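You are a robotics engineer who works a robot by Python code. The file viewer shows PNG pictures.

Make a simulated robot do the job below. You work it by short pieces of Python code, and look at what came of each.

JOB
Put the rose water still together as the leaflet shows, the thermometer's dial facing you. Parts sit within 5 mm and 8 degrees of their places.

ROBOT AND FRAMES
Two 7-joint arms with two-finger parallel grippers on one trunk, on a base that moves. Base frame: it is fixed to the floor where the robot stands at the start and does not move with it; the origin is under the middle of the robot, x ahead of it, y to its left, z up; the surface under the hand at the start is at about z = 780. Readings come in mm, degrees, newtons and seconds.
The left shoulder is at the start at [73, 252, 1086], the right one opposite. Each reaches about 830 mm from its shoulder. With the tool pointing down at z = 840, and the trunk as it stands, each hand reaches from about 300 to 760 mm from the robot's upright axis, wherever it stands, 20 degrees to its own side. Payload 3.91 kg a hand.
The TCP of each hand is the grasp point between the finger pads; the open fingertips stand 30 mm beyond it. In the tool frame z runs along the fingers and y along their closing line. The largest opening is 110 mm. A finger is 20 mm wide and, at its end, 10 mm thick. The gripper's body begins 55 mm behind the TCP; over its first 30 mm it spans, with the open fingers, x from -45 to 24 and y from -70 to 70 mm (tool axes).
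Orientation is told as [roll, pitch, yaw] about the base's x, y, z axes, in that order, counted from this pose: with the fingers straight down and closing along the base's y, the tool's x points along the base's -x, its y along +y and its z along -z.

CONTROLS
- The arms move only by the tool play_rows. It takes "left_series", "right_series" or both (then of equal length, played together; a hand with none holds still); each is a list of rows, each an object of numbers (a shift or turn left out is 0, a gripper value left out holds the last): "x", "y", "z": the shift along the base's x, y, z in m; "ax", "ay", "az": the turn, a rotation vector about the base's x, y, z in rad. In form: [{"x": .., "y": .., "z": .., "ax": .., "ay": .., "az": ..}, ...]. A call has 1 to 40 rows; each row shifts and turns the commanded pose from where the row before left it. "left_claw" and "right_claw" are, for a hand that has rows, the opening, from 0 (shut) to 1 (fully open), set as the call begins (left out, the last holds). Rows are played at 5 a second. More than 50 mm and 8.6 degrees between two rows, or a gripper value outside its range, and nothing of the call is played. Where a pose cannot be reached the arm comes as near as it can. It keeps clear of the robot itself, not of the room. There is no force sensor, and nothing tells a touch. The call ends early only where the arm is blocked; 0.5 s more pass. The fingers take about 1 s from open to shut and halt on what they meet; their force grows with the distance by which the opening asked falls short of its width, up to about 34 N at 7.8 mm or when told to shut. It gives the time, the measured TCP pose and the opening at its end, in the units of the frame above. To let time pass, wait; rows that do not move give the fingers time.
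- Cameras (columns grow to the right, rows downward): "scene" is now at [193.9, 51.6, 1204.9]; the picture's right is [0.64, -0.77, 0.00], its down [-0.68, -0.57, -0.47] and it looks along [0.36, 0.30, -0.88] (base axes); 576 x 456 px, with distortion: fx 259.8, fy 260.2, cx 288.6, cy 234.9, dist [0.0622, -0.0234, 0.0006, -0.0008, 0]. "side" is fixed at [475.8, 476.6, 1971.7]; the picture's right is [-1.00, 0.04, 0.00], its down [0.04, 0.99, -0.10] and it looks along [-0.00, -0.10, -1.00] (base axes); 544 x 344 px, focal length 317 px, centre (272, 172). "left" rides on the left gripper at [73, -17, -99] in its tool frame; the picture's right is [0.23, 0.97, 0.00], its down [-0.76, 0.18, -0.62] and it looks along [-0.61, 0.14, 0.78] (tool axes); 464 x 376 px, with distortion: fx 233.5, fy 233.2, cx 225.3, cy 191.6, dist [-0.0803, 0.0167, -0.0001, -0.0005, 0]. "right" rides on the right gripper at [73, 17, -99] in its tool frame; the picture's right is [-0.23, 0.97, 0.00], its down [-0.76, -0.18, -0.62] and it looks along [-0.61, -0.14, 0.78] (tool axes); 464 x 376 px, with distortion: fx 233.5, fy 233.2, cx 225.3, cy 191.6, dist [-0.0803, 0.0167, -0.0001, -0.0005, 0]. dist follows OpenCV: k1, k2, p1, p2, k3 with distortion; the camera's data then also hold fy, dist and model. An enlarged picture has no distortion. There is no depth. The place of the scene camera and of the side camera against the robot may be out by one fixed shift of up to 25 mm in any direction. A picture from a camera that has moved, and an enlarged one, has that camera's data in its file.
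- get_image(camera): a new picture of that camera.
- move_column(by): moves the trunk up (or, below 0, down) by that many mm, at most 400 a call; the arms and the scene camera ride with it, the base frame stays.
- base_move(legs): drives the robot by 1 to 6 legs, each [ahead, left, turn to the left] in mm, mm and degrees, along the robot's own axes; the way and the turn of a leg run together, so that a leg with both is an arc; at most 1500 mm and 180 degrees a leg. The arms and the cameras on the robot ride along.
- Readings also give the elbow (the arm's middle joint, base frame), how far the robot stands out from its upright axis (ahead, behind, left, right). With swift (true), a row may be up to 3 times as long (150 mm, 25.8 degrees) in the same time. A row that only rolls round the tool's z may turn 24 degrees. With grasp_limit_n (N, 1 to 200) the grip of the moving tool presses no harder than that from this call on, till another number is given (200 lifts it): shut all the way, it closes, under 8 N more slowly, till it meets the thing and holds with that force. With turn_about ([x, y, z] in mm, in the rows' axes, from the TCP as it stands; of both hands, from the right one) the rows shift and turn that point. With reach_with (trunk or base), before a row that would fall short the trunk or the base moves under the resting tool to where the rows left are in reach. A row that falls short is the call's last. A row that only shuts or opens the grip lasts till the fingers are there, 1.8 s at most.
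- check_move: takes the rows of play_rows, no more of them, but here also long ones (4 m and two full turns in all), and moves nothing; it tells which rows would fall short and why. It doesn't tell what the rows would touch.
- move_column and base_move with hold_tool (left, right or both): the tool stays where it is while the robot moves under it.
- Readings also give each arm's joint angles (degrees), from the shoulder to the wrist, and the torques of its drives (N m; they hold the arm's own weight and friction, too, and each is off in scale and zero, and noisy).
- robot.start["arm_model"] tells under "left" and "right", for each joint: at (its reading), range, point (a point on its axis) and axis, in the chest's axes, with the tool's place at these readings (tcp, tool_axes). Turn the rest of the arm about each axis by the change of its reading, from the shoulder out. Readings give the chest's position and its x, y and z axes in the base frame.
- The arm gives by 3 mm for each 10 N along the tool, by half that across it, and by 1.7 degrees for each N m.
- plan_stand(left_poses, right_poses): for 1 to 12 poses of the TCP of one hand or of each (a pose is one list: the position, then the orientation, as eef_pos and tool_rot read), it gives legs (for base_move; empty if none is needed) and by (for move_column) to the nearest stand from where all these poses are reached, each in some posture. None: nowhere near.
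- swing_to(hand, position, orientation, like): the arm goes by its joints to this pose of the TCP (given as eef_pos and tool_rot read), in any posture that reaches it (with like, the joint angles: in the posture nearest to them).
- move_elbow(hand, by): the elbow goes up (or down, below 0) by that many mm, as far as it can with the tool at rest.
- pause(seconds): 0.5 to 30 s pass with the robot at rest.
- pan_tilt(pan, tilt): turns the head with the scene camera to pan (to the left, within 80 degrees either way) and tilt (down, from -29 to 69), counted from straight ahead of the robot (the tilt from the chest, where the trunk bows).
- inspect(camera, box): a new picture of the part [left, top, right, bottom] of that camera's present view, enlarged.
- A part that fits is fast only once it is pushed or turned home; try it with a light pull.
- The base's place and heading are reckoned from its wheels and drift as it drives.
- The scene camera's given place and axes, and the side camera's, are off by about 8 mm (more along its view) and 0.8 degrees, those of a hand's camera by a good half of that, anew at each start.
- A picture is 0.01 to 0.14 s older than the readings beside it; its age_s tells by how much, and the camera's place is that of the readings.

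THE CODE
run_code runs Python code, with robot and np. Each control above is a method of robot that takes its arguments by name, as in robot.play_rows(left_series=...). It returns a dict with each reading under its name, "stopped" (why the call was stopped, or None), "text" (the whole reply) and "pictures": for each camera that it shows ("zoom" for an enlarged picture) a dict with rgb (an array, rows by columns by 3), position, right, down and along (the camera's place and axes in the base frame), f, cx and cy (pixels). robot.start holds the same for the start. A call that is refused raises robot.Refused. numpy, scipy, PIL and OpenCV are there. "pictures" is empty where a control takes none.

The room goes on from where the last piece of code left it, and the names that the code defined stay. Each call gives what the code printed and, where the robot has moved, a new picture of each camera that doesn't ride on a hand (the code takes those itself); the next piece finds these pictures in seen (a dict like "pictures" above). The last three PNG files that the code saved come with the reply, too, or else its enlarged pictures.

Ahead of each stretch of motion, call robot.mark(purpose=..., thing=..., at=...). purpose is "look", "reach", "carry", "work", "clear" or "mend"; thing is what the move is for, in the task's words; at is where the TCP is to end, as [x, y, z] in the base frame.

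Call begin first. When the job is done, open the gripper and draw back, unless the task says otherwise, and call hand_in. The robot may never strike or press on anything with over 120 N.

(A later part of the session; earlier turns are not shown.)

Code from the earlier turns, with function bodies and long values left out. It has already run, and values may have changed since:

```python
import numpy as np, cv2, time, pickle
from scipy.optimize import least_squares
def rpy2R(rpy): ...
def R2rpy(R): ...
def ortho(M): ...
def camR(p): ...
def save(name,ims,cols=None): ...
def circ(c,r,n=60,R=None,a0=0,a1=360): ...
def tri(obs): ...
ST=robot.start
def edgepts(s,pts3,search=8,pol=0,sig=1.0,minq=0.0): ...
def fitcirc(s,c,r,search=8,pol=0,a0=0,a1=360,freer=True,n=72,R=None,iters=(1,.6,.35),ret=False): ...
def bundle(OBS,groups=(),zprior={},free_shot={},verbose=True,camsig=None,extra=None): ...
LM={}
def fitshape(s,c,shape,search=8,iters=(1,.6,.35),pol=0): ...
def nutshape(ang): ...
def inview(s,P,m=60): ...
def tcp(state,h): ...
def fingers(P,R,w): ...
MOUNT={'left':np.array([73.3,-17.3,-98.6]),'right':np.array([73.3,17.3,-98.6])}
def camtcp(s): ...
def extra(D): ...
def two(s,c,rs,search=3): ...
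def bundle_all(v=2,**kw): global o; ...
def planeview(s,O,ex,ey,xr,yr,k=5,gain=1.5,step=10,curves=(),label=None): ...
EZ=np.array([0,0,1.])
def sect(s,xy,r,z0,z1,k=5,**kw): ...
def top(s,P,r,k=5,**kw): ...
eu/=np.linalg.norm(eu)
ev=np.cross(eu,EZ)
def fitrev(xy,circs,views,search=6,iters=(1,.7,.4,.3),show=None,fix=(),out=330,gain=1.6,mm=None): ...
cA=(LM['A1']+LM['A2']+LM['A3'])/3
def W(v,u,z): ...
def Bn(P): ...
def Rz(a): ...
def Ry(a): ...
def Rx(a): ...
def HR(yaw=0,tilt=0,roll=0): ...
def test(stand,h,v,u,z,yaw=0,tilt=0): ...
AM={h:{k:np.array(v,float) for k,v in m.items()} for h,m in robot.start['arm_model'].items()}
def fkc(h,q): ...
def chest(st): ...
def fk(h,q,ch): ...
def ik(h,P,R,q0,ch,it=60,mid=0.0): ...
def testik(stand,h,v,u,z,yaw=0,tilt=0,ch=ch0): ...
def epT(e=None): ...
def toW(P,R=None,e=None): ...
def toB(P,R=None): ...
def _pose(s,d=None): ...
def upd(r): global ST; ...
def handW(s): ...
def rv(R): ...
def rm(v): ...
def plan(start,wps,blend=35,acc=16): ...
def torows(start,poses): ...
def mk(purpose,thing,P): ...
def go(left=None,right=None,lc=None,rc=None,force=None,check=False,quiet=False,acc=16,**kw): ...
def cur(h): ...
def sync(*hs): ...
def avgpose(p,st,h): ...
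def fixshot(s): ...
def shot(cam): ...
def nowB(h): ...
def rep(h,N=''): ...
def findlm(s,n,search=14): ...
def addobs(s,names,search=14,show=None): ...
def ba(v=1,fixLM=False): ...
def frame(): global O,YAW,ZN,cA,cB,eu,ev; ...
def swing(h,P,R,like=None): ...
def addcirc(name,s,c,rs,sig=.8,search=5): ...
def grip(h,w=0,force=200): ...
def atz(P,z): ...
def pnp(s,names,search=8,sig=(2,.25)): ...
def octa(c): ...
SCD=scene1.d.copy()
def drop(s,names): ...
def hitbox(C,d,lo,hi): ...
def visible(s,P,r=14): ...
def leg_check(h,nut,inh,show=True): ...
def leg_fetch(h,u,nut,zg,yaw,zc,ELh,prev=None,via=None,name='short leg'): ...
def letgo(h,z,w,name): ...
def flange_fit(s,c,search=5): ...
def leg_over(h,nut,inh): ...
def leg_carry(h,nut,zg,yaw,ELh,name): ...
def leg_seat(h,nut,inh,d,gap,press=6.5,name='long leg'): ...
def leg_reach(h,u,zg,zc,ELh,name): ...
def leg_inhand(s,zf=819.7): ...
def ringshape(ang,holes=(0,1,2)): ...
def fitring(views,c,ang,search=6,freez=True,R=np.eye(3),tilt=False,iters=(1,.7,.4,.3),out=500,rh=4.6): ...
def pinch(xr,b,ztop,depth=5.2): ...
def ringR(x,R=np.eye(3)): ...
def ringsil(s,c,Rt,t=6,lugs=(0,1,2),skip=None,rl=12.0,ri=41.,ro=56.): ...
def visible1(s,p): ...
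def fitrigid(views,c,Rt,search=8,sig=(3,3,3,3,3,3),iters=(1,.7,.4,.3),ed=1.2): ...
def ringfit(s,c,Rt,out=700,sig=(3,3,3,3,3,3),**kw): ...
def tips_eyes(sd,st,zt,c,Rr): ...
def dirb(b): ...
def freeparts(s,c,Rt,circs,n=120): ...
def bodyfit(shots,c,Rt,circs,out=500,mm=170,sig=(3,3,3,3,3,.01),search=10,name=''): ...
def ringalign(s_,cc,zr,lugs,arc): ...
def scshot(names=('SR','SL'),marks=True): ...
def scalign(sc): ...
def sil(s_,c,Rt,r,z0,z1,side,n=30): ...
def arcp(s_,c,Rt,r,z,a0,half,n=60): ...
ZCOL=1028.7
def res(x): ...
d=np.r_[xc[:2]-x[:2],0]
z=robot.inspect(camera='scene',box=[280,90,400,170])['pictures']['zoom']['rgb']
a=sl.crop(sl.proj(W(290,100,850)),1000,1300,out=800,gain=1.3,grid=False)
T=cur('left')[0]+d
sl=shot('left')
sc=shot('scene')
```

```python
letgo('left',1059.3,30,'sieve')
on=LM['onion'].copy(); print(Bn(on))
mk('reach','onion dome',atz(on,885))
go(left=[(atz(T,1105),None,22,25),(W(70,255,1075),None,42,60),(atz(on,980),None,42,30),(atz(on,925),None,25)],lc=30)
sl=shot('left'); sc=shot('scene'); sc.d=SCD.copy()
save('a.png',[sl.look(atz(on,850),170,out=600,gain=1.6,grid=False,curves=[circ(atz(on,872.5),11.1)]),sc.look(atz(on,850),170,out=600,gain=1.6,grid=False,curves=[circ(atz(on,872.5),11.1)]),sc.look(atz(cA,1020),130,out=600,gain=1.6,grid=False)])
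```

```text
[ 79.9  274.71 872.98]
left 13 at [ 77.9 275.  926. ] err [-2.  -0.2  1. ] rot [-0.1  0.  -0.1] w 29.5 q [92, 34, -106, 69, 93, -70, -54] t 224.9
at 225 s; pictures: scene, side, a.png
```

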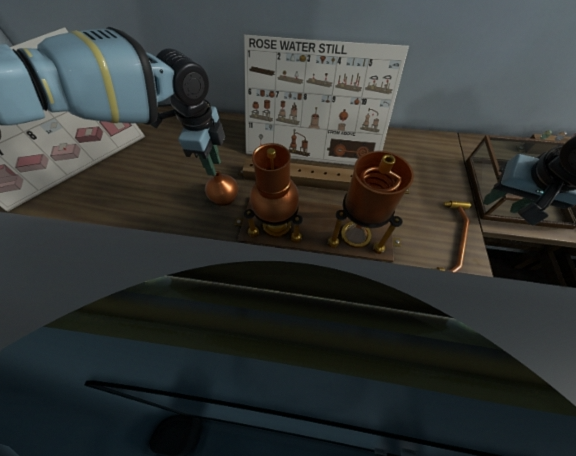

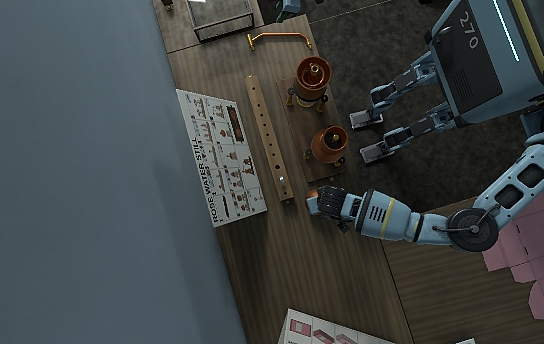

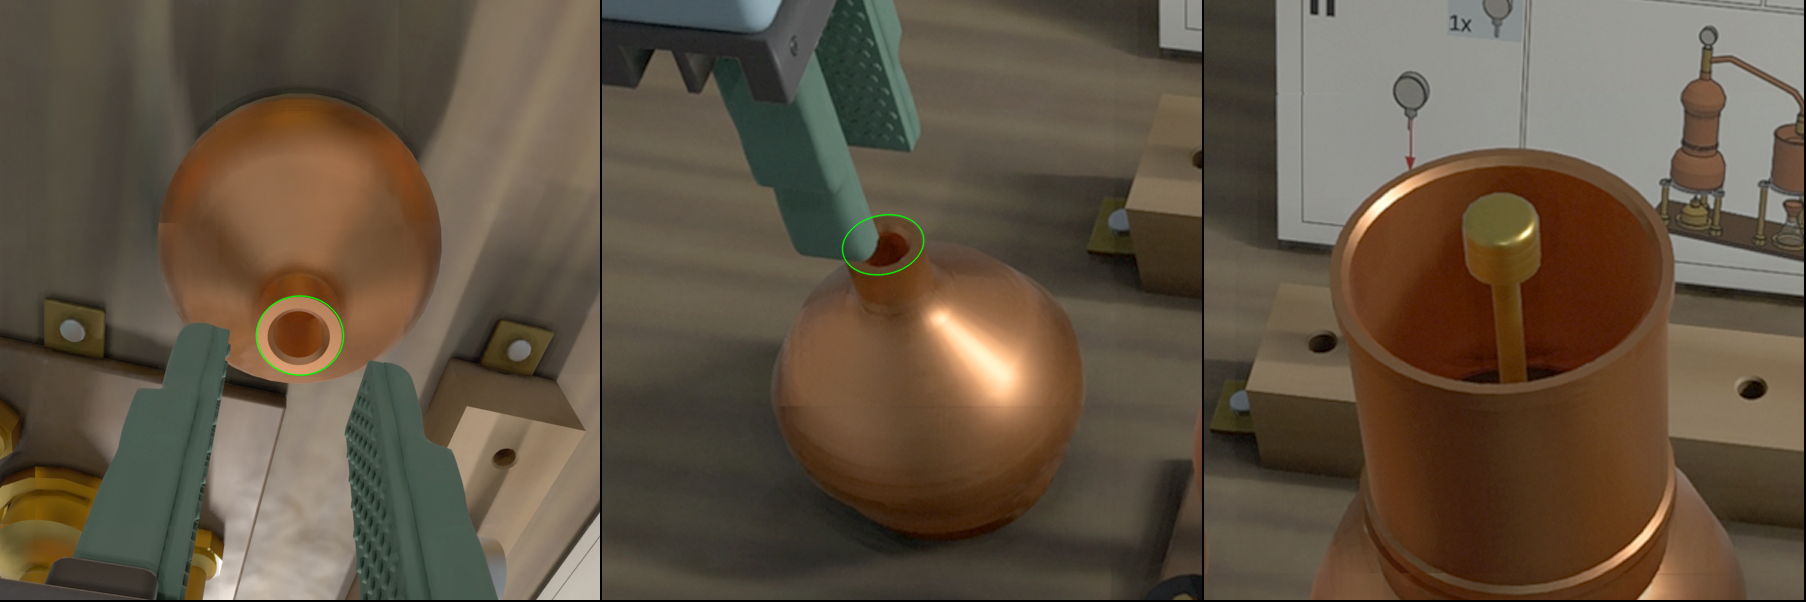

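```python
x,ims=fitrev(on[:2],[(11.1,872.7),(7.7,872.7)],[(sl,0,None),(sl,1,None)],fix=(3,5),show='neck',out=400)
print(Bn(np.r_[x[:2],0]))
save('a.png',ims+[sect(sl,x[:2],50,775,885,k=6,gain=1.6),sect(sc,x[:2],50,775,885,k=6,gain=1.6)])
```

```text
neck xy [333.76 478.21] r,z [[11.0, 872.7], [8.0, 872.7]] res 0.01
[ 79.58 274.63   0.  ]
at 225 s; pictures: a.png
```

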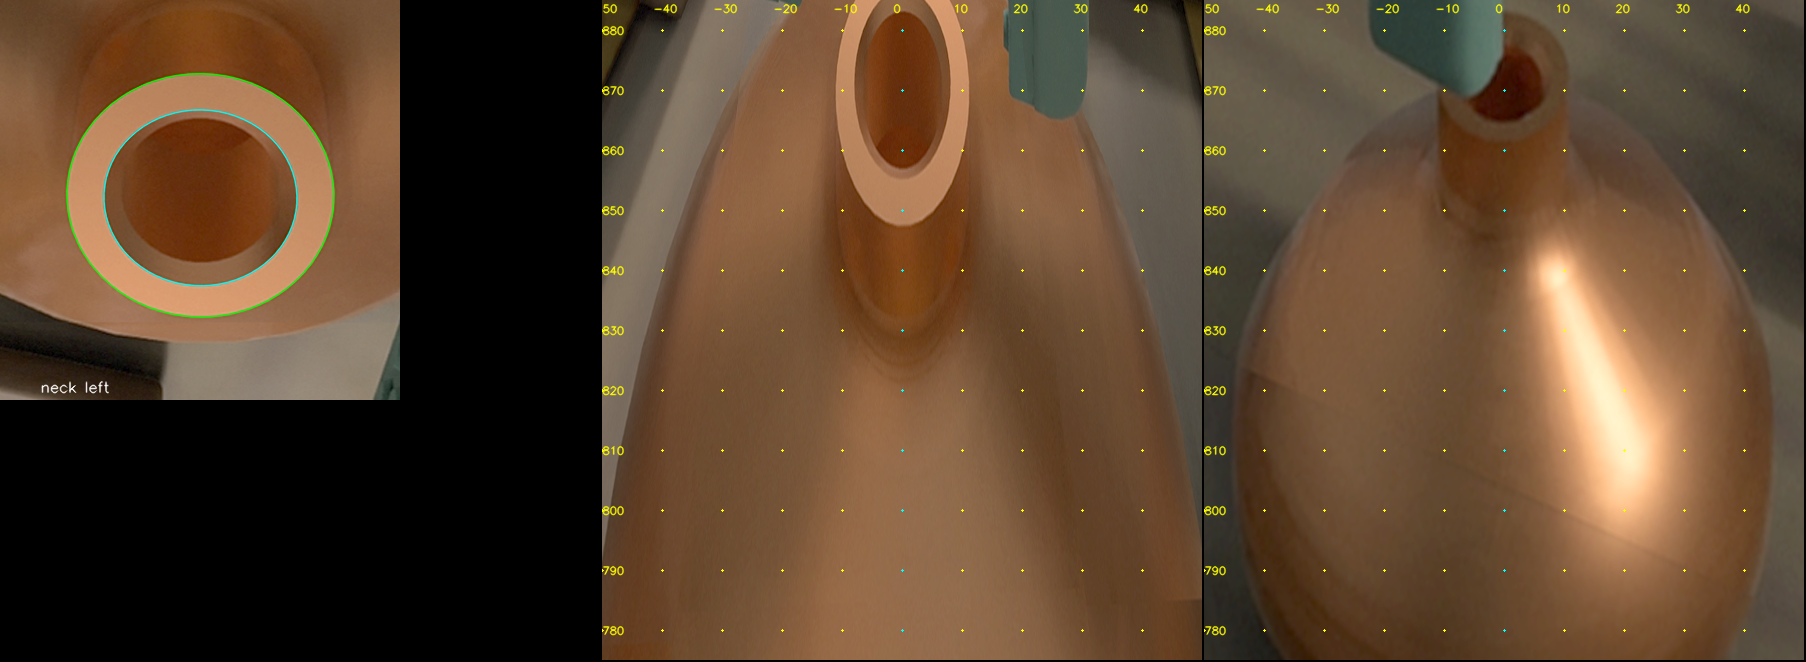

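```python
on=np.r_[x[:2],872.7]
G=atz(on,887.6)+1.0*ev
mk('reach','onion dome',G)
go(left=[(atz(G,910),None,14,6),(G,None,10)],lc=36)
grip('left',0,200)
sl=shot('left'); sc=shot('scene'); sc.d=SCD.copy()
Pg_,Rg_=handW(sl); print(Bn(Pg_), Rg_.T@(on-Pg_))
save('a.png',[sl.look(atz(on,850),150,out=600,gain=1.6,grid=False,curves=[circ(atz(on,872.5),11.1)]),sc.look(atz(on,850),150,out=600,gain=1.6,grid=False,curves=[circ(atz(on,872.5),11.1)])])
```

```text
left 4 at [ 79.2 275.5 888.5] err [-1.5  0.5  0.9] rot [-0.1  0.  -0.1] w 35.4 q [88, 32, -106, 65, 91, -67, -56] t 226.2
left  at [ 79.2 275.4 888.1] err [-1.5  0.4  0.5] rot [-0.2  0.  -0.1] w 21.3 q [88, 32, -106, 65, 91, -67, -56] t 226.7
[ 79.21 275.37 888.09] [-0.7   0.38 15.4 ]
at 227 s; pictures: scene, side, a.png
```

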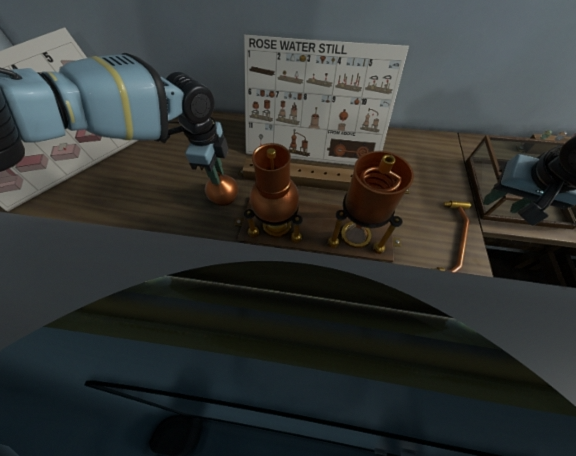

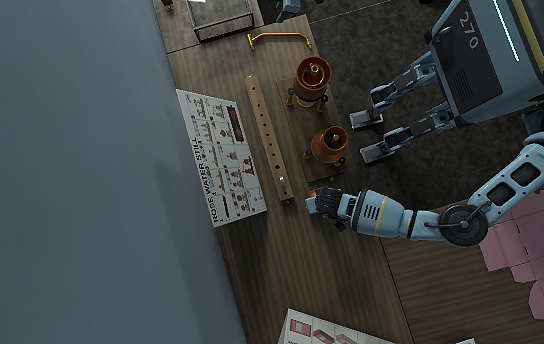

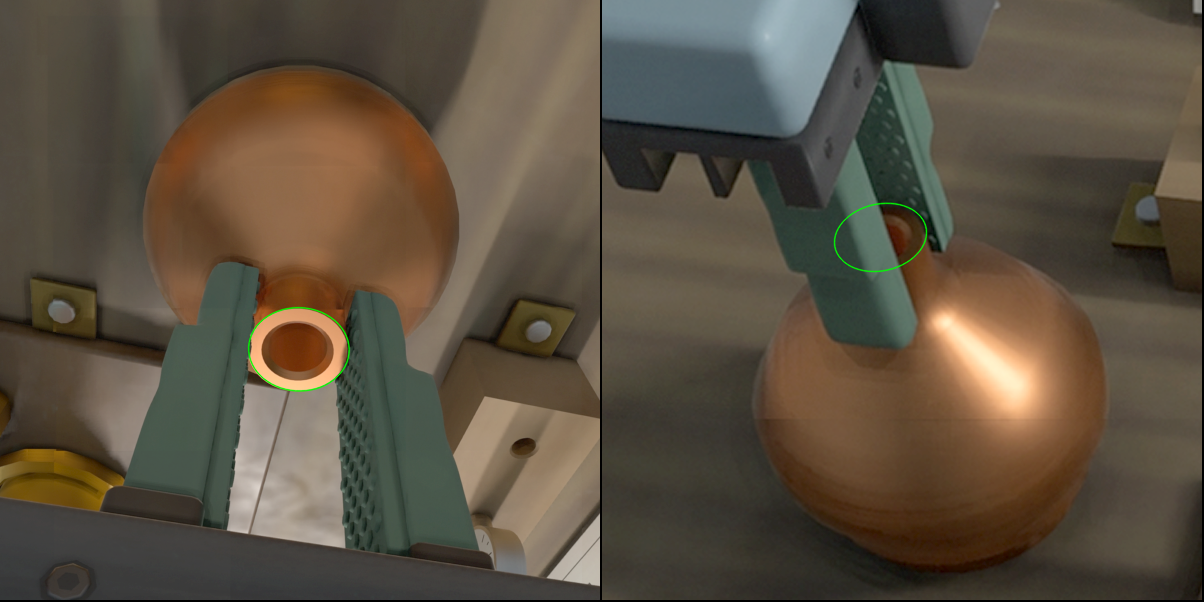

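```python
sl0=sl; sl0.fill([900,500,2400,2000])
colc=W(1.3,104.5,0)
mk('carry','onion dome',atz(colc,1125))
go(left=[(atz(G,925),None,12)],acc=6)
if ST['left_grip_width']>20:
    Tt=atz(colc,1150)+0.8*ev+0.7*eu
    go(left=[(W(75,262,1172),None,40,60),(atz(Tt,1175),None,30,15),(Tt,None,12)],acc=12)
sl=shot('left'); sc=shot('scene'); sc.d=SCD.copy()
P_,R_=handW(sl); nk=P_+R_@(Rg_.T@(on-Pg_)); print(Bn(nk))
save('a.png',[sl.look(nk-[0,0,22],150,out=600,gain=1.6,grid=False,curves=[circ(nk,11.1),circ(atz(colc,ZCOL),37.1)]),sc.look(atz(colc,1060),170,out=600,gain=1.6,grid=False,curves=[circ(nk,11.1),circ(atz(colc,ZCOL),37.1)])])
```

```text
left 4 at [ 80.  275.4 925.5] err [-0.8  0.6  0.5] rot [-0.1  0.  -0.1] w 21.3 q [92, 34, -105, 69, 92, -71, -54] t 227.9
left 16 at [   0.5  105.2 1149.2] err [-1.5 -0.4 -0.8] rot [-0.1  0.  -0.1] w 21.3 q [114, 24, -98, 89, 104, -88, -26] t 231.5
[   0.9   104.44 1133.81]
at 231 s; pictures: scene, side, a.png
```

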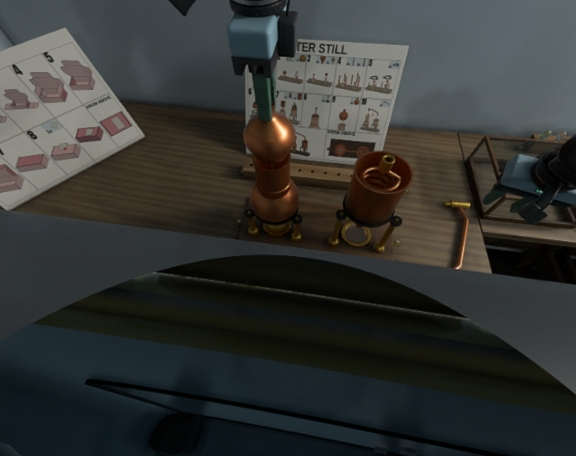

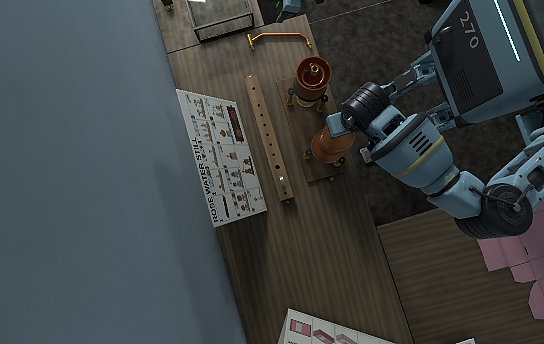

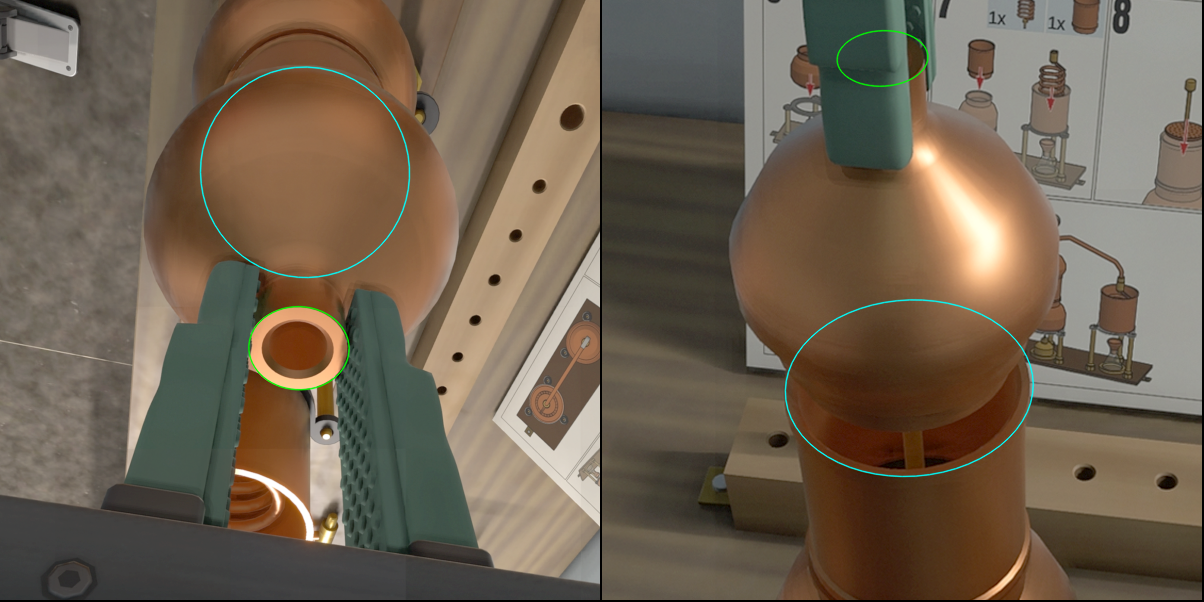

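```python
save('a.png',[sect(sc,colc[:2],50,985,1135,k=6,gain=1.8),sect(sl,colc[:2],55,860,1135,k=3.3,gain=1.6), cv2.absdiff(sl0.crop(sl0.proj(atz(on,840)),1000,out=600,grid=False),sl.crop(sl0.proj(atz(on,840)),1000,out=600,grid=False))])
```

```text
at 231 s; pictures: a.png
```

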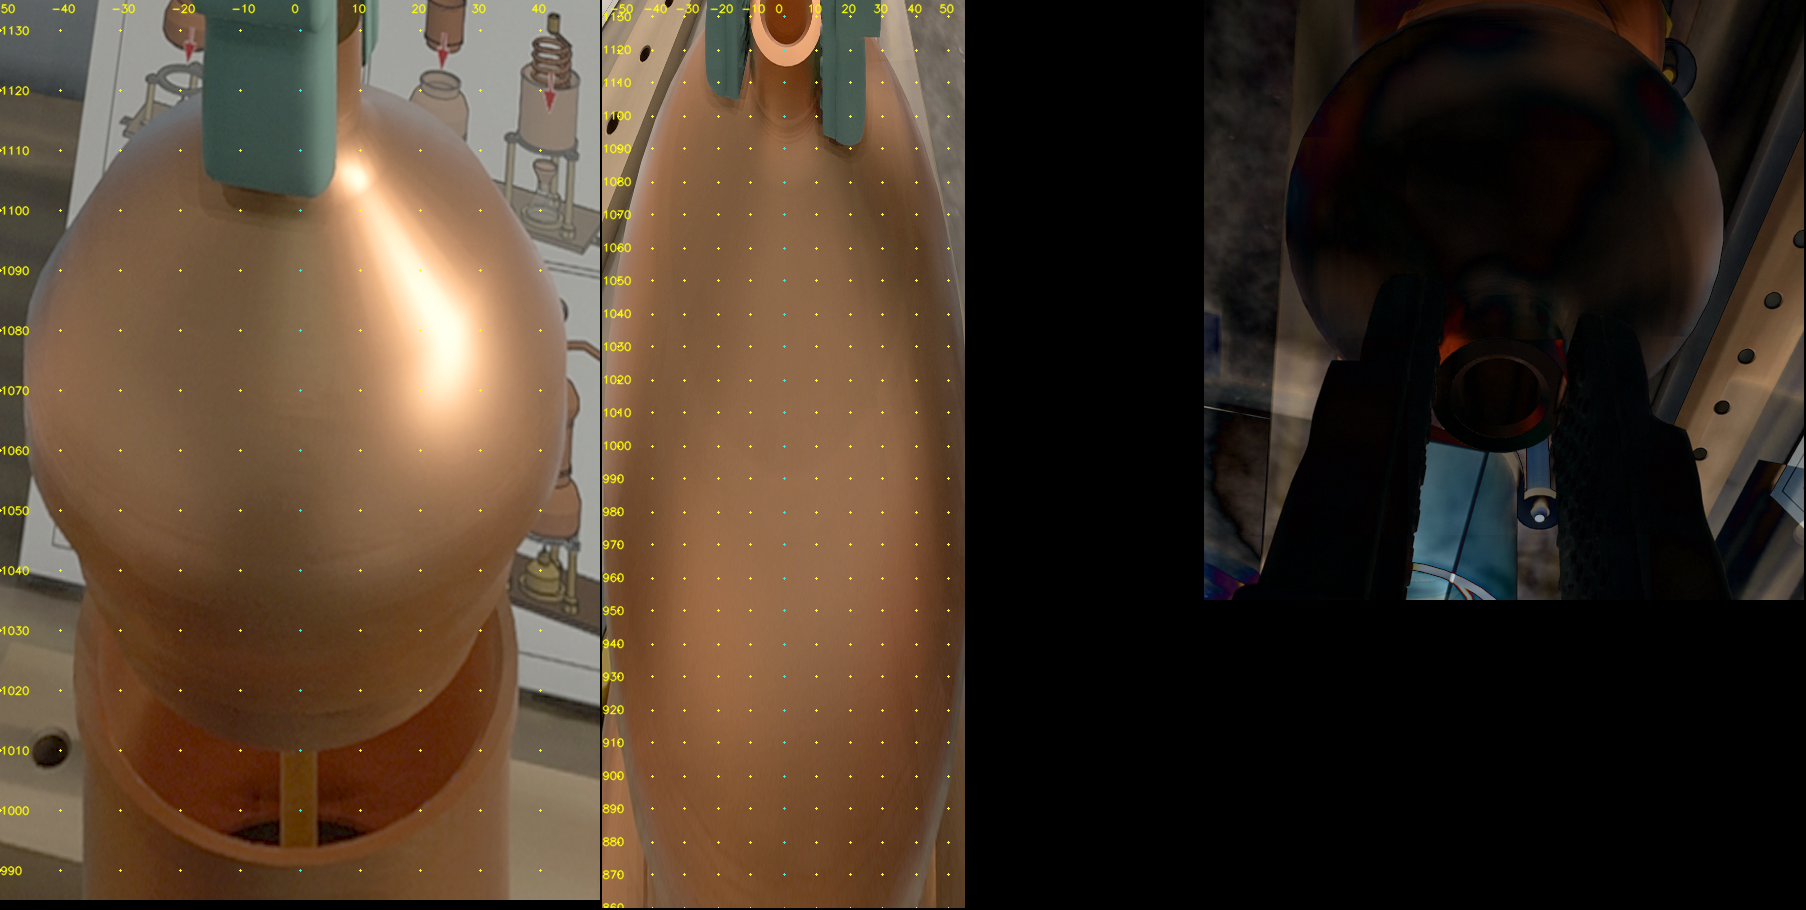

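```python
T=cur('left')[0]+0.5*ev
go(left=[(atz(T,1140),None,5,3),(atz(T,1122),None,4)])
sl=shot('left'); sc=shot('scene'); sc.d=SCD.copy()
P_,R_=handW(sl); nk=P_+R_@(Rg_.T@(on-Pg_)); print(Bn(nk))
save('a.png',[sl.look(nk-[0,0,22],150,out=600,gain=1.6,grid=False,curves=[circ(nk,11.1)]),sect(sc,colc[:2],50,975,1125,k=6,gain=1.8)])
```

```text
left 7 at [   2.2  105.4 1125.7] err [-0.4  0.1  3.7] rot [-0.2  0.1 -0.1] w 21.3 q [111, 24, -99, 90, 102, -87, -26] t 233.2
[   2.55  104.63 1110.27]
at 233 s; pictures: scene, side, a.png
```

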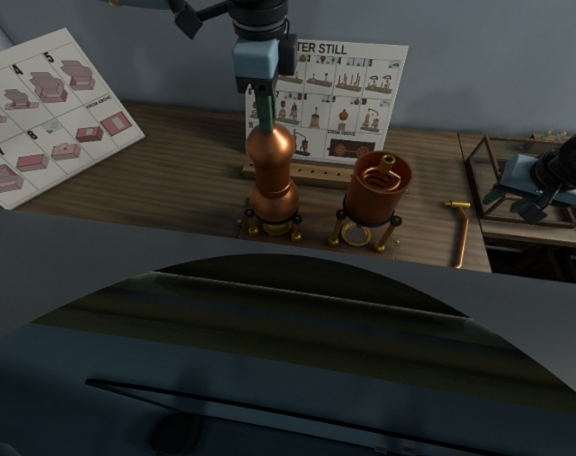

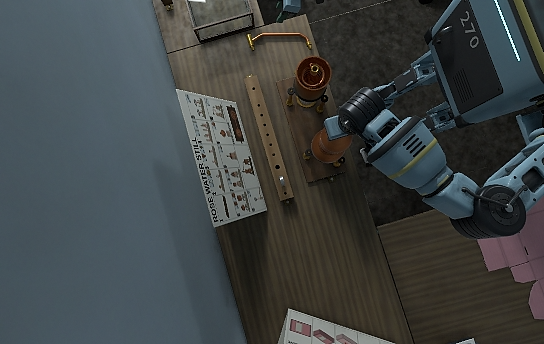

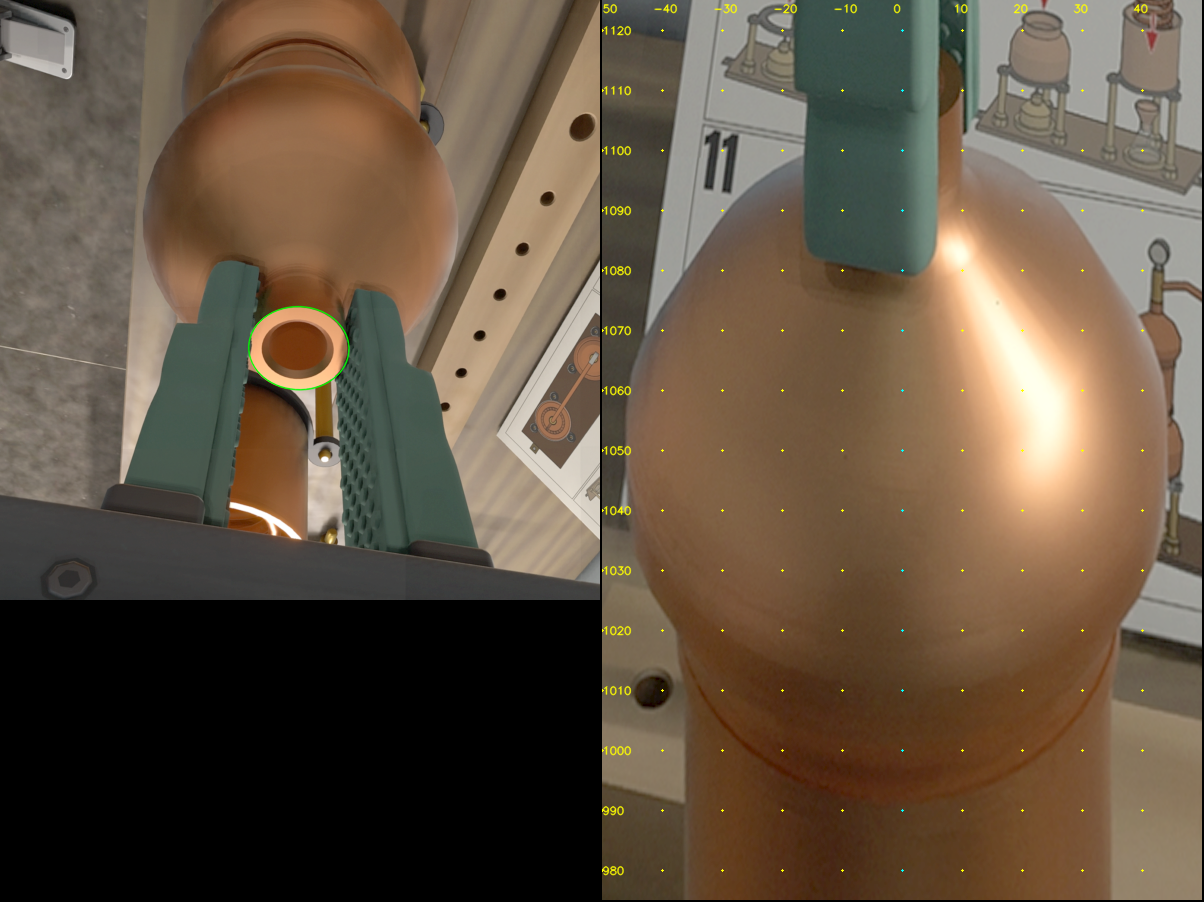

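```python
ZNK=1110.3
print(AM['left']['range'])
q0=np.array(ST['left_joint angles'],float); ch=chest(ST)
th=W(180,169,839)
for yaw,tilt in [(-90,0),(-90,20),(-90,30),(-90,40),(-90,50)]:
    R=HR(yaw,tilt); out=[]
    for P in [th-R[:,2]*14, th-R[:,2]*70, W(60,230,1150), W(2,105,1185)-R[:,2]*14, W(2,105,1225)-R[:,2]*14]:
        q,e=ik('left',toB(P),epT()[0].T@R,q0,ch,it=120); out.append((np.round(q).astype(int).tolist(),round(e,1)))
    print(yaw,tilt); [print('   ',o) for o in out]
z=robot.inspect(camera='scene',box=[230,140,310,200])['pictures']['zoom']['rgb']
sd=shot('side')
save('a.png',[z,sd.look(th,200,out=500,gain=1.5,grid=False,pts=[th])])
```

```text
[[ -66.  170.]
 [ -23.  147.]
 [-147.  147.]
 [   2.  144.]
 [-164.  164.]
 [-115.  115.]
 [-172.  172.]]
-90 0
    ([79, -5, -102, 4, 100, -69, -80], np.float64(41.8))
    ([84, -6, -102, 4, 100, -74, -80], np.float64(26.4))
    ([113, 34, -99, 79, 102, -91, -46], np.float64(0.0))
    ([117, 23, -96, 86, 108, -94, -27], np.float64(0.1))
    ([121, 22, -94, 82, 110, -97, -29], np.float64(0.0))
-90 20
    ([77, 0, -89, 4, 110, -68, -93], np.float64(40.5))
    ([82, 2, -91, 4, 111, -73, -93], np.float64(24.5))
    ([107, 42, -92, 79, 112, -83, -52], np.float64(0.2))
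    ([111, 34, -89, 92, 112, -81, -31], np.float64(0.0))
    ([115, 32, -87, 89, 115, -85, -31], np.float64(0.0))
-90 30
    ([76, 4, -84, 6, 117, -69, -99], np.float64(44.5))
    ([80, 6, -86, 6, 118, -74, -99], np.float64(30.2))
    ([103, 45, -88, 79, 117, -79, -57], np.float64(0.0))
    ([107, 38, -86, 94, 115, -74, -34], np.float64(0.0))
    ([111, 37, -84, 91, 118, -78, -34], np.float64(0.0))
-90 40
    ([74, 8, -82, 10, 124, -66, -103], np.float64(45.4))
    ([77, 16, -81, 20, 123, -71, -98], np.float64(38.5))
    ([98, 47, -84, 78, 124, -76, -61], np.float64(0.1))
    ([103, 42, -82, 96, 119, -68, -39], np.float64(0.1))
    ([106, 41, -81, 93, 121, -72, -37], np.float64(0.0))
-90 50
    ([70, 14, -74, 19, 127, -69, -104], np.float64(60.3))
    ([74, 18, -76, 19, 129, -74, -104], np.float64(51.6))
    ([93, 49, -80, 77, 131, -73, -67], np.float64(0.0))
    ([97, 46, -79, 97, 124, -62, -44], np.float64(0.0))
    ([101, 45, -77, 95, 126, -65, -42], np.float64(0.0))
at 233 s; pictures: a.png
```

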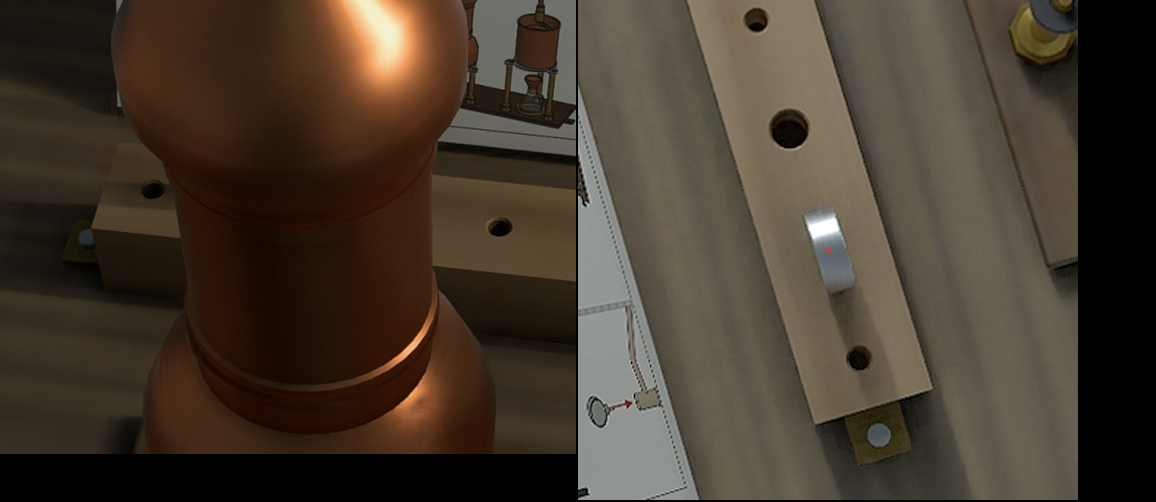

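```python
def TR(t,rho): return rm(ev*np.radians(-rho))@HR(0,t)
Rt=TR(22,15); print('fingers',[Rt[:,2]@a for a in (ev,eu,EZ)],'close',[Rt[:,1]@a for a in (ev,eu,EZ)])
def towerd(P,withpipe=False):
    b=np.array([Bn(p) for p in np.atleast_2d(P)]); out=np.full(len(b),1e3)
    cyl=[(1,105,75,779,895),(1,105,56,879,962),(1,105,38,960,1030),(1,105,46,1030,1085),(1,105,12,1085,1111),(0,-105,80,779,935),(0,-105,55,918,1021),(0,-105,11,1021,1052)]
    if withpipe: cyl.append((1,105,11,1110,1160))
    for v,u,r,z0,z1 in cyl:
        dr=np.hypot(b[:,0]-v,b[:,1]-u)-r; dz=np.maximum(z0-b[:,2],b[:,2]-z1)
        out=np.minimum(out,np.where((dr<0)&(dz<0),np.maximum(dr,dz),np.hypot(np.maximum(dr,0),np.maximum(dz,0))))
    return out
def clear(h,wps,q0=None,withpipe=False,start=None):
    q=np.array(ST[h+'_joint angles'],float) if q0 is None else q0; ch=chest(ST)
    for P,R in plan(start or cur(h),wps)[::2]:
        q,e=ik(h,toB(P),epT()[0].T@R,q,ch); _,_,pts=fk(h,q,ch); pts=np.array([toW(p) for p in pts])
        body=P+np.array([[x,y,z] for x in(-50,0,30) for y in(-72,-35,0,35,72) for z in(-55,-85,-120)])@R.T
        fing=P+np.array([[x,y,z] for x in(-10,10) for y in(-35,35) for z in(30,0,-30)])@R.T
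        cam=P+R@MOUNT[h]; wr=pts[5]
        fa=np.linspace(pts[3],wr,12); hd=np.linspace(P-R[:,2]*120,wr,5)
        print(Bn(P).round(0),'e%.0f'%e,'fing %.0f body %.0f cam %.0f wrist %.0f fore %.0f'%(towerd(fing,withpipe).min(),towerd(body,withpipe).min(),towerd(cam,withpipe)[0]-32,towerd(hd,withpipe).min()-52,towerd(fa,withpipe).min()-65),q.round().astype(int))
    return q
Pth=th-Rt[:,2]*22
T=cur('left')[0]
wp=[(atz(T,1160),None,20,18),(W(70,225,1130),rm(EZ*np.radians(-35))@TR(12,8),42,60),(Pth-Rt[:,2]*130,Rt,40,40),(Pth-Rt[:,2]*55,Rt,25)]
q=clear('left',wp+[(Pth,Rt,12)])
go(left=wp+[(Pth,Rt,12)],check=True)
```

```text
fingers [np.float64(0.374606593415912), np.float64(-0.23997283987345036), np.float64(-0.8955908308443075)] close [np.float64(-6.661933542593257e-17), np.float64(0.9659258262890682), np.float64(-0.2588190451025207)]
[   3.  105. 1136.] e0 fing 21 body 80 cam 107 wrist 93 fore 150 [112  24 -99  89 103 -88 -26]
[   7.  113. 1158.] e0 fing 24 body 102 cam 129 wrist 115 fore 172 [114  25 -97  88 105 -89 -24]
[  24.  143. 1151.] e0 fing 12 body 98 cam 134 wrist 112 fore 168 [113  30 -98  87 105 -86 -16]
[  41.  174. 1143.] e0 fing 29 body 96 cam 140 wrist 119 fore 173 [112  34 -98  86 106 -83  -7]
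[  59.  205. 1135.] e0 fing 39 body 98 cam 143 wrist 134 fore 183 [110  38 -99  84 106 -79   1]
[  77.  220. 1108.] e0 fing 53 body 87 cam 121 wrist 125 fore 174 [ 108   40 -100   83  103  -73   12]
[  96.  215. 1054.] e0 fing 63 body 37 cam 69 wrist 86 fore 126 [ 103   40 -103   83   97  -61   26]
[115. 208. 998.] e0 fing 73 body 29 cam 34 wrist 57 fore 77 [  98   38 -106   82   89  -50   43]
[133. 199. 952.] e0 fing 77 body 32 cam 21 wrist 53 fore 48 [  93   33 -107   75   85  -44   49]
[150. 188. 911.] e0 fing 76 body 40 cam 9 wrist 52 fore 39 [  88   27 -106   65   87  -41   44]
[159. 182. 889.] e0 fing 76 body 47 cam 6 wrist 53 fore 39 [  85   24 -106   58   89  -40   40]
[168. 177. 868.] e0 fing 78 body 47 cam 7 wrist 51 fore 37 [  82   20 -104   50   91  -39   35]
24 rows; every row is in reach
at 233 s; pictures: scene, side
```

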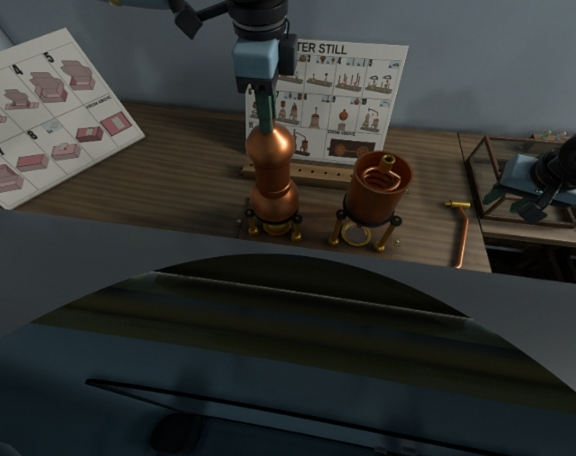

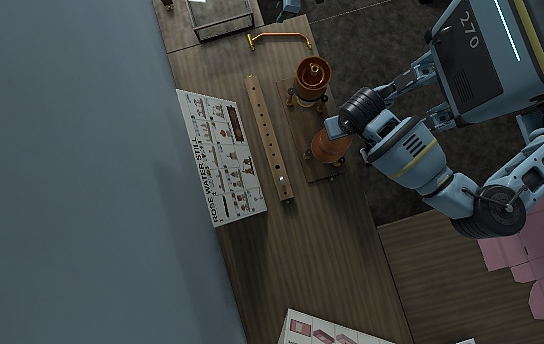

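```python
Rt=TR(12,16); Pth=th-Rt[:,2]*22
wp=[(atz(T,1160),None,20,18),(W(80,230,1135),rm(EZ*np.radians(-35))@TR(8,8),42,60),(Pth-Rt[:,2]*130,Rt,40,40),(Pth-Rt[:,2]*50,Rt,25)]
q=clear('left',wp+[(Pth,Rt,12)])
Pw=W(20,210,1200)-Rt[:,2]*22
q=clear('left',[(Pth+[0,0,70],Rt,20),(W(120,215,1100),Rt,40),(Pw,Rt,40),(W(2,105,1215)-Rt[:,2]*22,Rt,30),(W(2,105,1181)-Rt[:,2]*22,Rt,30)],q0=q,withpipe=True,start=(Pth,Rt))
r=go(left=wp+[(Pth,Rt,12),(Pth+[0,0,70],Rt,20),(Pw,Rt,40),(W(2,105,1215)-Rt[:,2]*22,Rt,30)],check=True)
```

```text
[   3.  105. 1135.] e0 fing 20 body 79 cam 106 wrist 92 fore 149 [112  24 -99  90 103 -88 -26]
[   7.  112. 1159.] e0 fing 25 body 103 cam 129 wrist 116 fore 173 [114  25 -98  88 105 -89 -25]
[  26.  143. 1152.] e0 fing 14 body 99 cam 136 wrist 114 fore 170 [113  29 -98  86 106 -88 -17]
[  46.  175. 1146.] e0 fing 34 body 99 cam 145 wrist 123 fore 176 [112  32 -99  82 106 -86 -10]
[  65.  207. 1140.] e0 fing 46 body 103 cam 150 wrist 141 fore 189 [111  35 -99  79 107 -84  -2]
[  87.  225. 1116.] e0 fing 62 body 100 cam 134 wrist 138 fore 186 [ 108   36 -100   75  107  -79    7]
[ 112.  221. 1063.] e0 fing 77 body 58 cam 86 wrist 107 fore 148 [ 103   34 -101   71  105  -70   17]
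[ 138.  213. 1005.] e0 fing 92 body 60 cam 51 wrist 88 fore 110 [  97   31 -103   64  103  -61   27]
[153. 203. 959.] e0 fing 94 body 69 cam 42 wrist 84 fore 85 [  92   26 -103   57  103  -56   29]
[163. 191. 914.] e0 fing 90 body 71 cam 37 wrist 83 fore 64 [  87   20 -102   47  104  -54   24]
[169. 184. 890.] e0 fing 89 body 72 cam 26 wrist 79 fore 52 [  84   16 -101   39  105  -53   20]
[173. 178. 869.] e0 fing 89 body 70 cam 24 wrist 74 fore 38 [ 81  10 -99  28 107 -53  13]
[175. 175. 873.] e0 fing 90 body 73 cam 24 wrist 75 fore 36 [ 81  10 -99  27 107 -54  13]
[175. 175. 911.] e0 fing 96 body 78 cam 32 wrist 83 fore 50 [  86   15 -101   38  105  -55   20]
[167. 181. 955.] e0 fing 99 body 72 cam 32 wrist 80 fore 72 [  91   21 -102   50  104  -57   27]
[ 144.  198. 1026.] e0 fing 97 body 63 cam 37 wrist 85 fore 107 [  99   29 -103   65  103  -60   34]
[ 118.  213. 1096.] e0 fing 85 body 81 cam 75 wrist 112 fore 137 [ 107   36 -102   75  104  -66   39]
[  72.  215. 1155.] e0 fing 71 body 80 cam 101 wrist 124 fore 167 [ 114   42 -102   88  105  -70   46]
[  24.  212. 1210.] e0 fing 64 body 123 cam 148 wrist 155 fore 207 [ 121   46 -100   97  107  -75   52]
[   7.  169. 1227.] e0 fing 48 body 131 cam 148 wrist 148 fore 204 [123  42 -99 100 108 -75  59]
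[  -2.  116. 1232.] e0 fing 41 body 124 cam 145 wrist 137 fore 194 [124  35 -98  99 108 -74  65]
[  -3.  111. 1202.] e0 fing 21 body 95 cam 119 wrist 107 fore 163 [ 121   35 -100  102  105  -71   67]
40 rows; every row is in reach
at 233 s; pictures: scene, side
```

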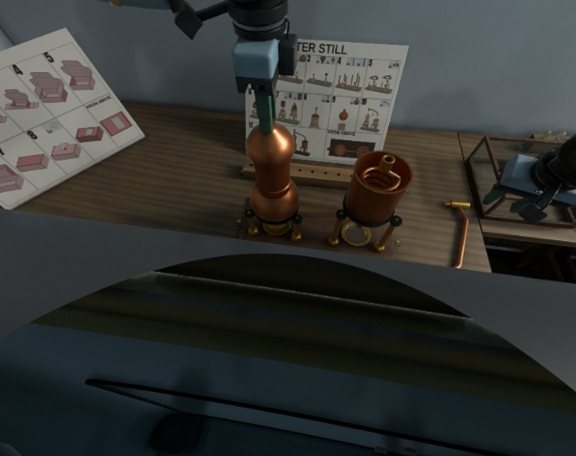

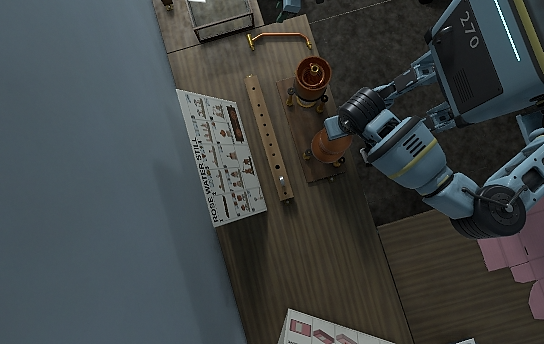

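```python
Rt=TR(14,16); Pth=th-Rt[:,2]*22
letgo('left',1125.5,46,'onion dome')
T=cur('left')[0]
mk('reach','thermometer',Pth)
wp=[(atz(T,1162),None,20,18),(W(80,230,1135),rm(EZ*np.radians(-35))@TR(8,8),42,60),(Pth-Rt[:,2]*130,Rt,40,40),(Pth-Rt[:,2]*48,Rt,25)]
go(left=wp)
sl=shot('left'); sc=shot('scene'); sc.d=SCD.copy(); sd=shot('side')
save('a.png',[cv2.resize(sl.raw,None,fx=1.5,fy=1.5),sl.look(th,70,out=600,gain=1.4,pts=[th]),sd.look(th,150,out=500,gain=1.5,grid=False,pts=[th])])
```

```text
left 20 at [161.8 189.2 903.9] err [-1.6  1.1 -0.4] rot [-0.2  0.  -0. ] w 46.4 q [86, 22, -102, 50, 101, -51, 26] t 238.4
at 238 s; pictures: scene, side
```

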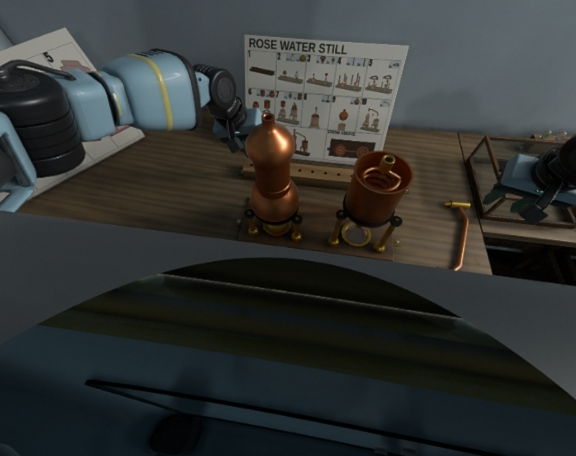

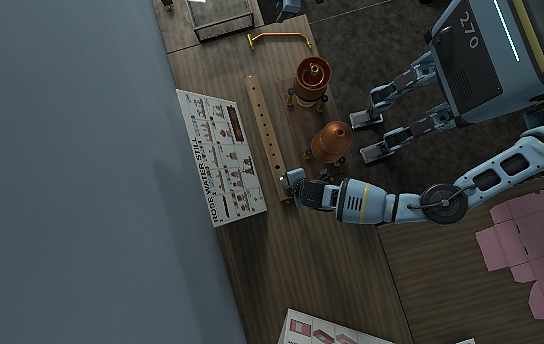

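View /workdir/runs/start0/a.png

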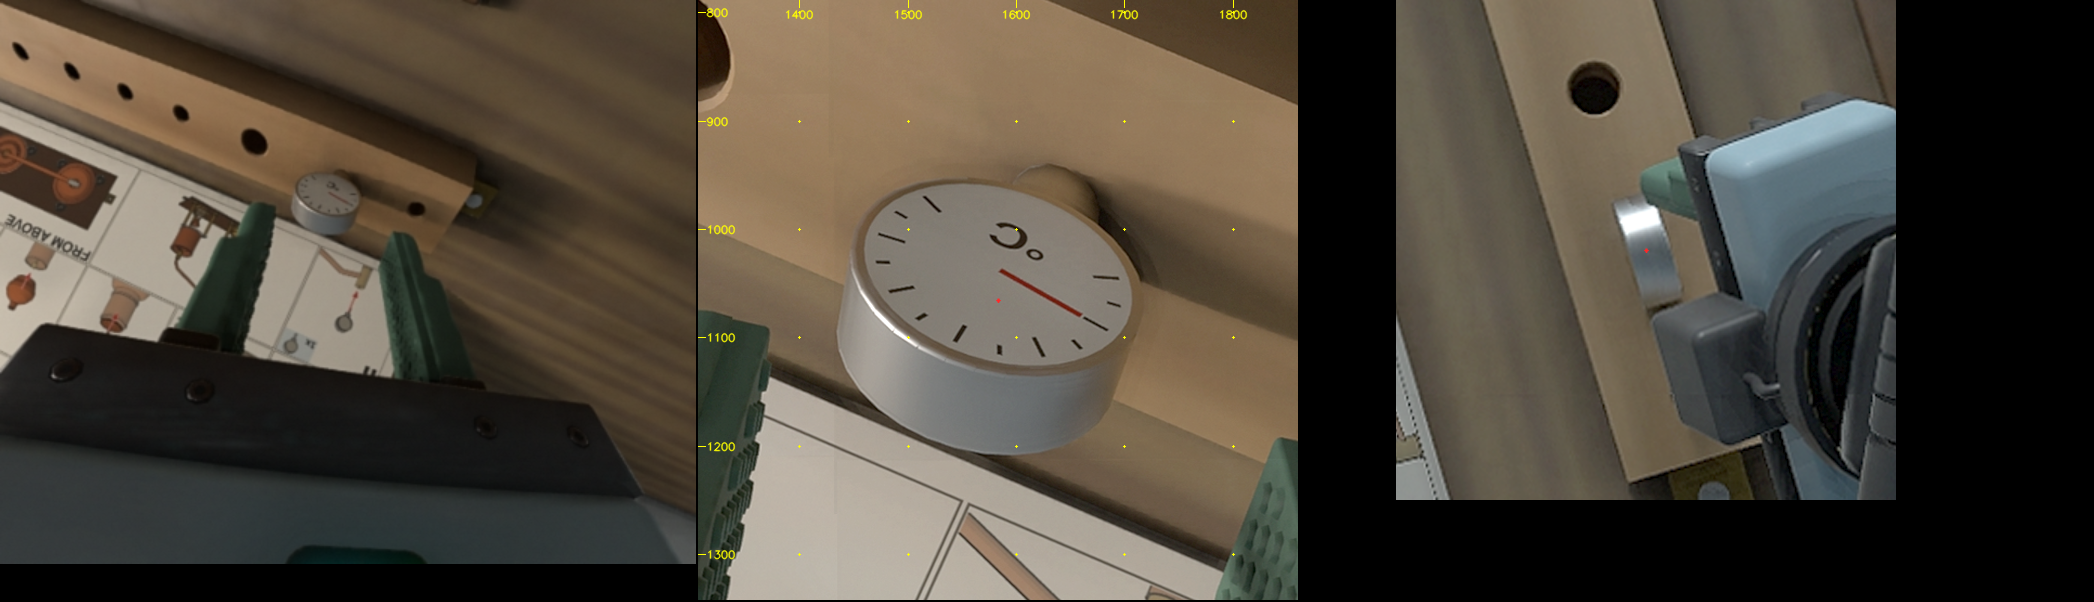

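```python
def dialcurves(p,Rm=None):
    v,u,z,yaw,rf,ro,hf,hb=p
    Rd=rm(EZ*np.radians(yaw))@np.c_[eu,EZ,ev]   # x=left,y=up,z=depth
    c=W(v,u,z)
    return [circ(c-Rd[:,2]*hf,rf,72,Rd),circ(c+Rd[:,2]*hb,ro,40,Rd,a0=20,a1=150)]
for n,uu in (('big',120),('small',212)):
    c,r_,q_=fitcirc(sl,W(180,uu,816.6),8 if n=='big' else 4.4,search=25,pol=-1,freer=False); c,r_,q_=fitcirc(sl,c,r_,search=5,pol=-1); print(n,Bn(c),r_,q_)
p=np.array([180,169,839,0,15.7,17,6,6.])
for s_ in (10,6,3,2):
    E=[edgepts(sl,c,s_) for c in dialcurves(p)]
    def res(y):
        pp=np.r_[p[0],y[:5],y[5],y[5]]
        return np.concatenate([np.sum((sl.proj(c)-e)*nn,1) for c,(e,nn,v) in zip(dialcurves(pp),E)]+[[(y[4]-17)*3]])
    o=least_squares(res,np.r_[p[1:6],p[6]],loss='cauchy'); p=np.r_[p[0],o.x[:5],o.x[5],o.x[5]]
print(p,np.median(np.abs(o.fun)))
save('a.png',[sl.look(th,60,out=700,gain=1.4,curves=dialcurves(p)+[circ(W(p[0],p[1],816.6),6)]),planeview(sl,W(p[0]-p[6],0,0),-eu,EZ,(-195,-145),(805,865),k=12,step=5)])
```

```text
big [181.24 116.   816.6 ] 8.223115626771506 0.03588703707623617
small [183.14 212.61 816.6 ] 4.4172692683401165 0.14114196370960203
[180.   168.82 841.6   -0.17  15.36  16.81   6.08   6.08] 0.02266224393578033
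at 238 s; pictures: a.png
```

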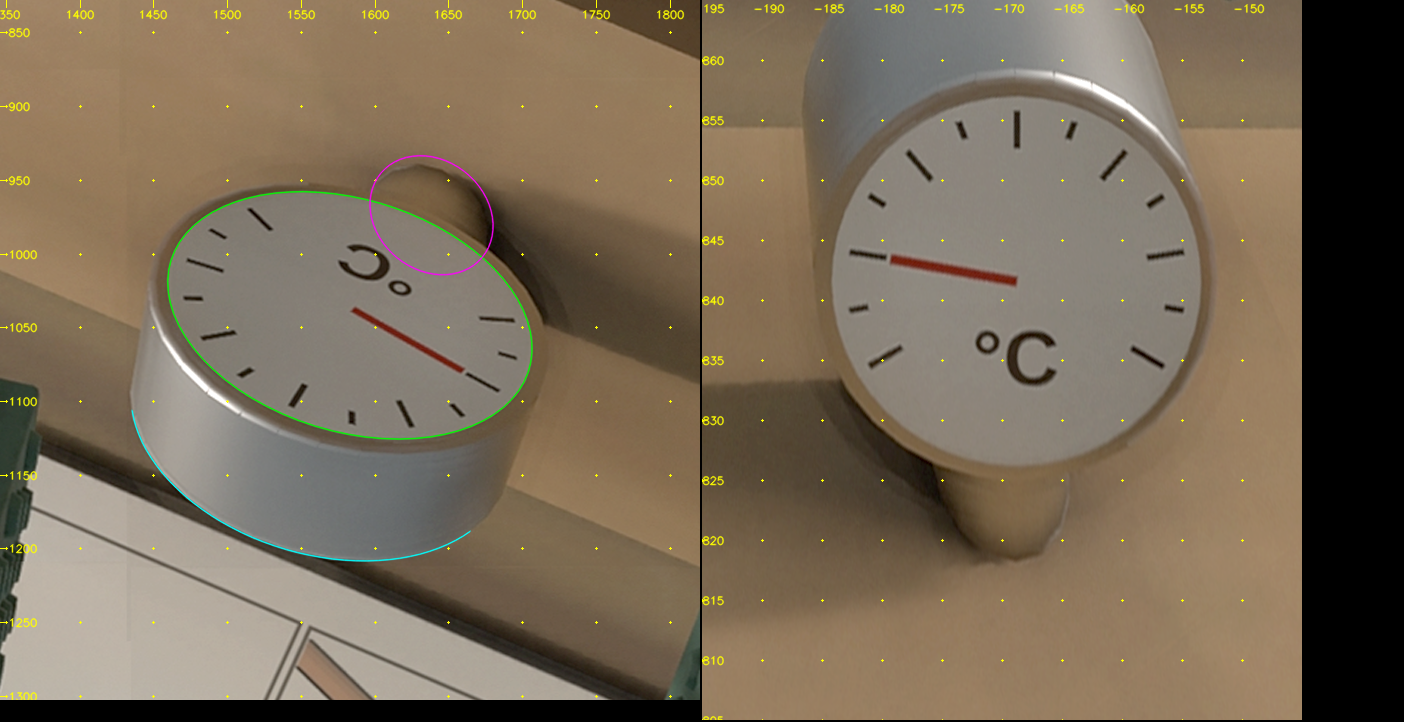

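```python
th=W(180.4,168.8,841.0); Pth=th-Rt[:,2]*21+1.2*ev-0.7*eu+[0,0,0.2]
mk('reach','thermometer',Pth)
go(left=[(Pth-Rt[:,2]*25,Rt,14,8),(Pth,Rt,9)])
grip('left',0,25)
sl1=sl; sl=shot('left'); Pg_,Rg_=handW(sl); print(Rg_.T@(th-Pg_))
p=np.r_[Bn(th),0,15.45,16.9,6.1,6.1]
save('a.png',[sl.look(th,80,out=700,gain=1.4,curves=dialcurves(p)+[circ(W(p[0],p[1],816.6),5.5)])])
```

```text
left 5 at [175.2 173.7 860.5] err [-1.3 -0.3 -0.3] rot [-0.3  0.1  0. ] w 46.4 q [80, 11, -97, 30, 104, -51, 15] t 239.6
left  at [175.3 174.6 860.8] err [-1.4  0.6  0. ] rot [ 0.1  0.2 -0. ] w 32.7 q [80, 11, -98, 30, 103, -51, 15] t 240.8
[-0.02 -0.18 21.29]
at 241 s; pictures: scene, side, a.png
```

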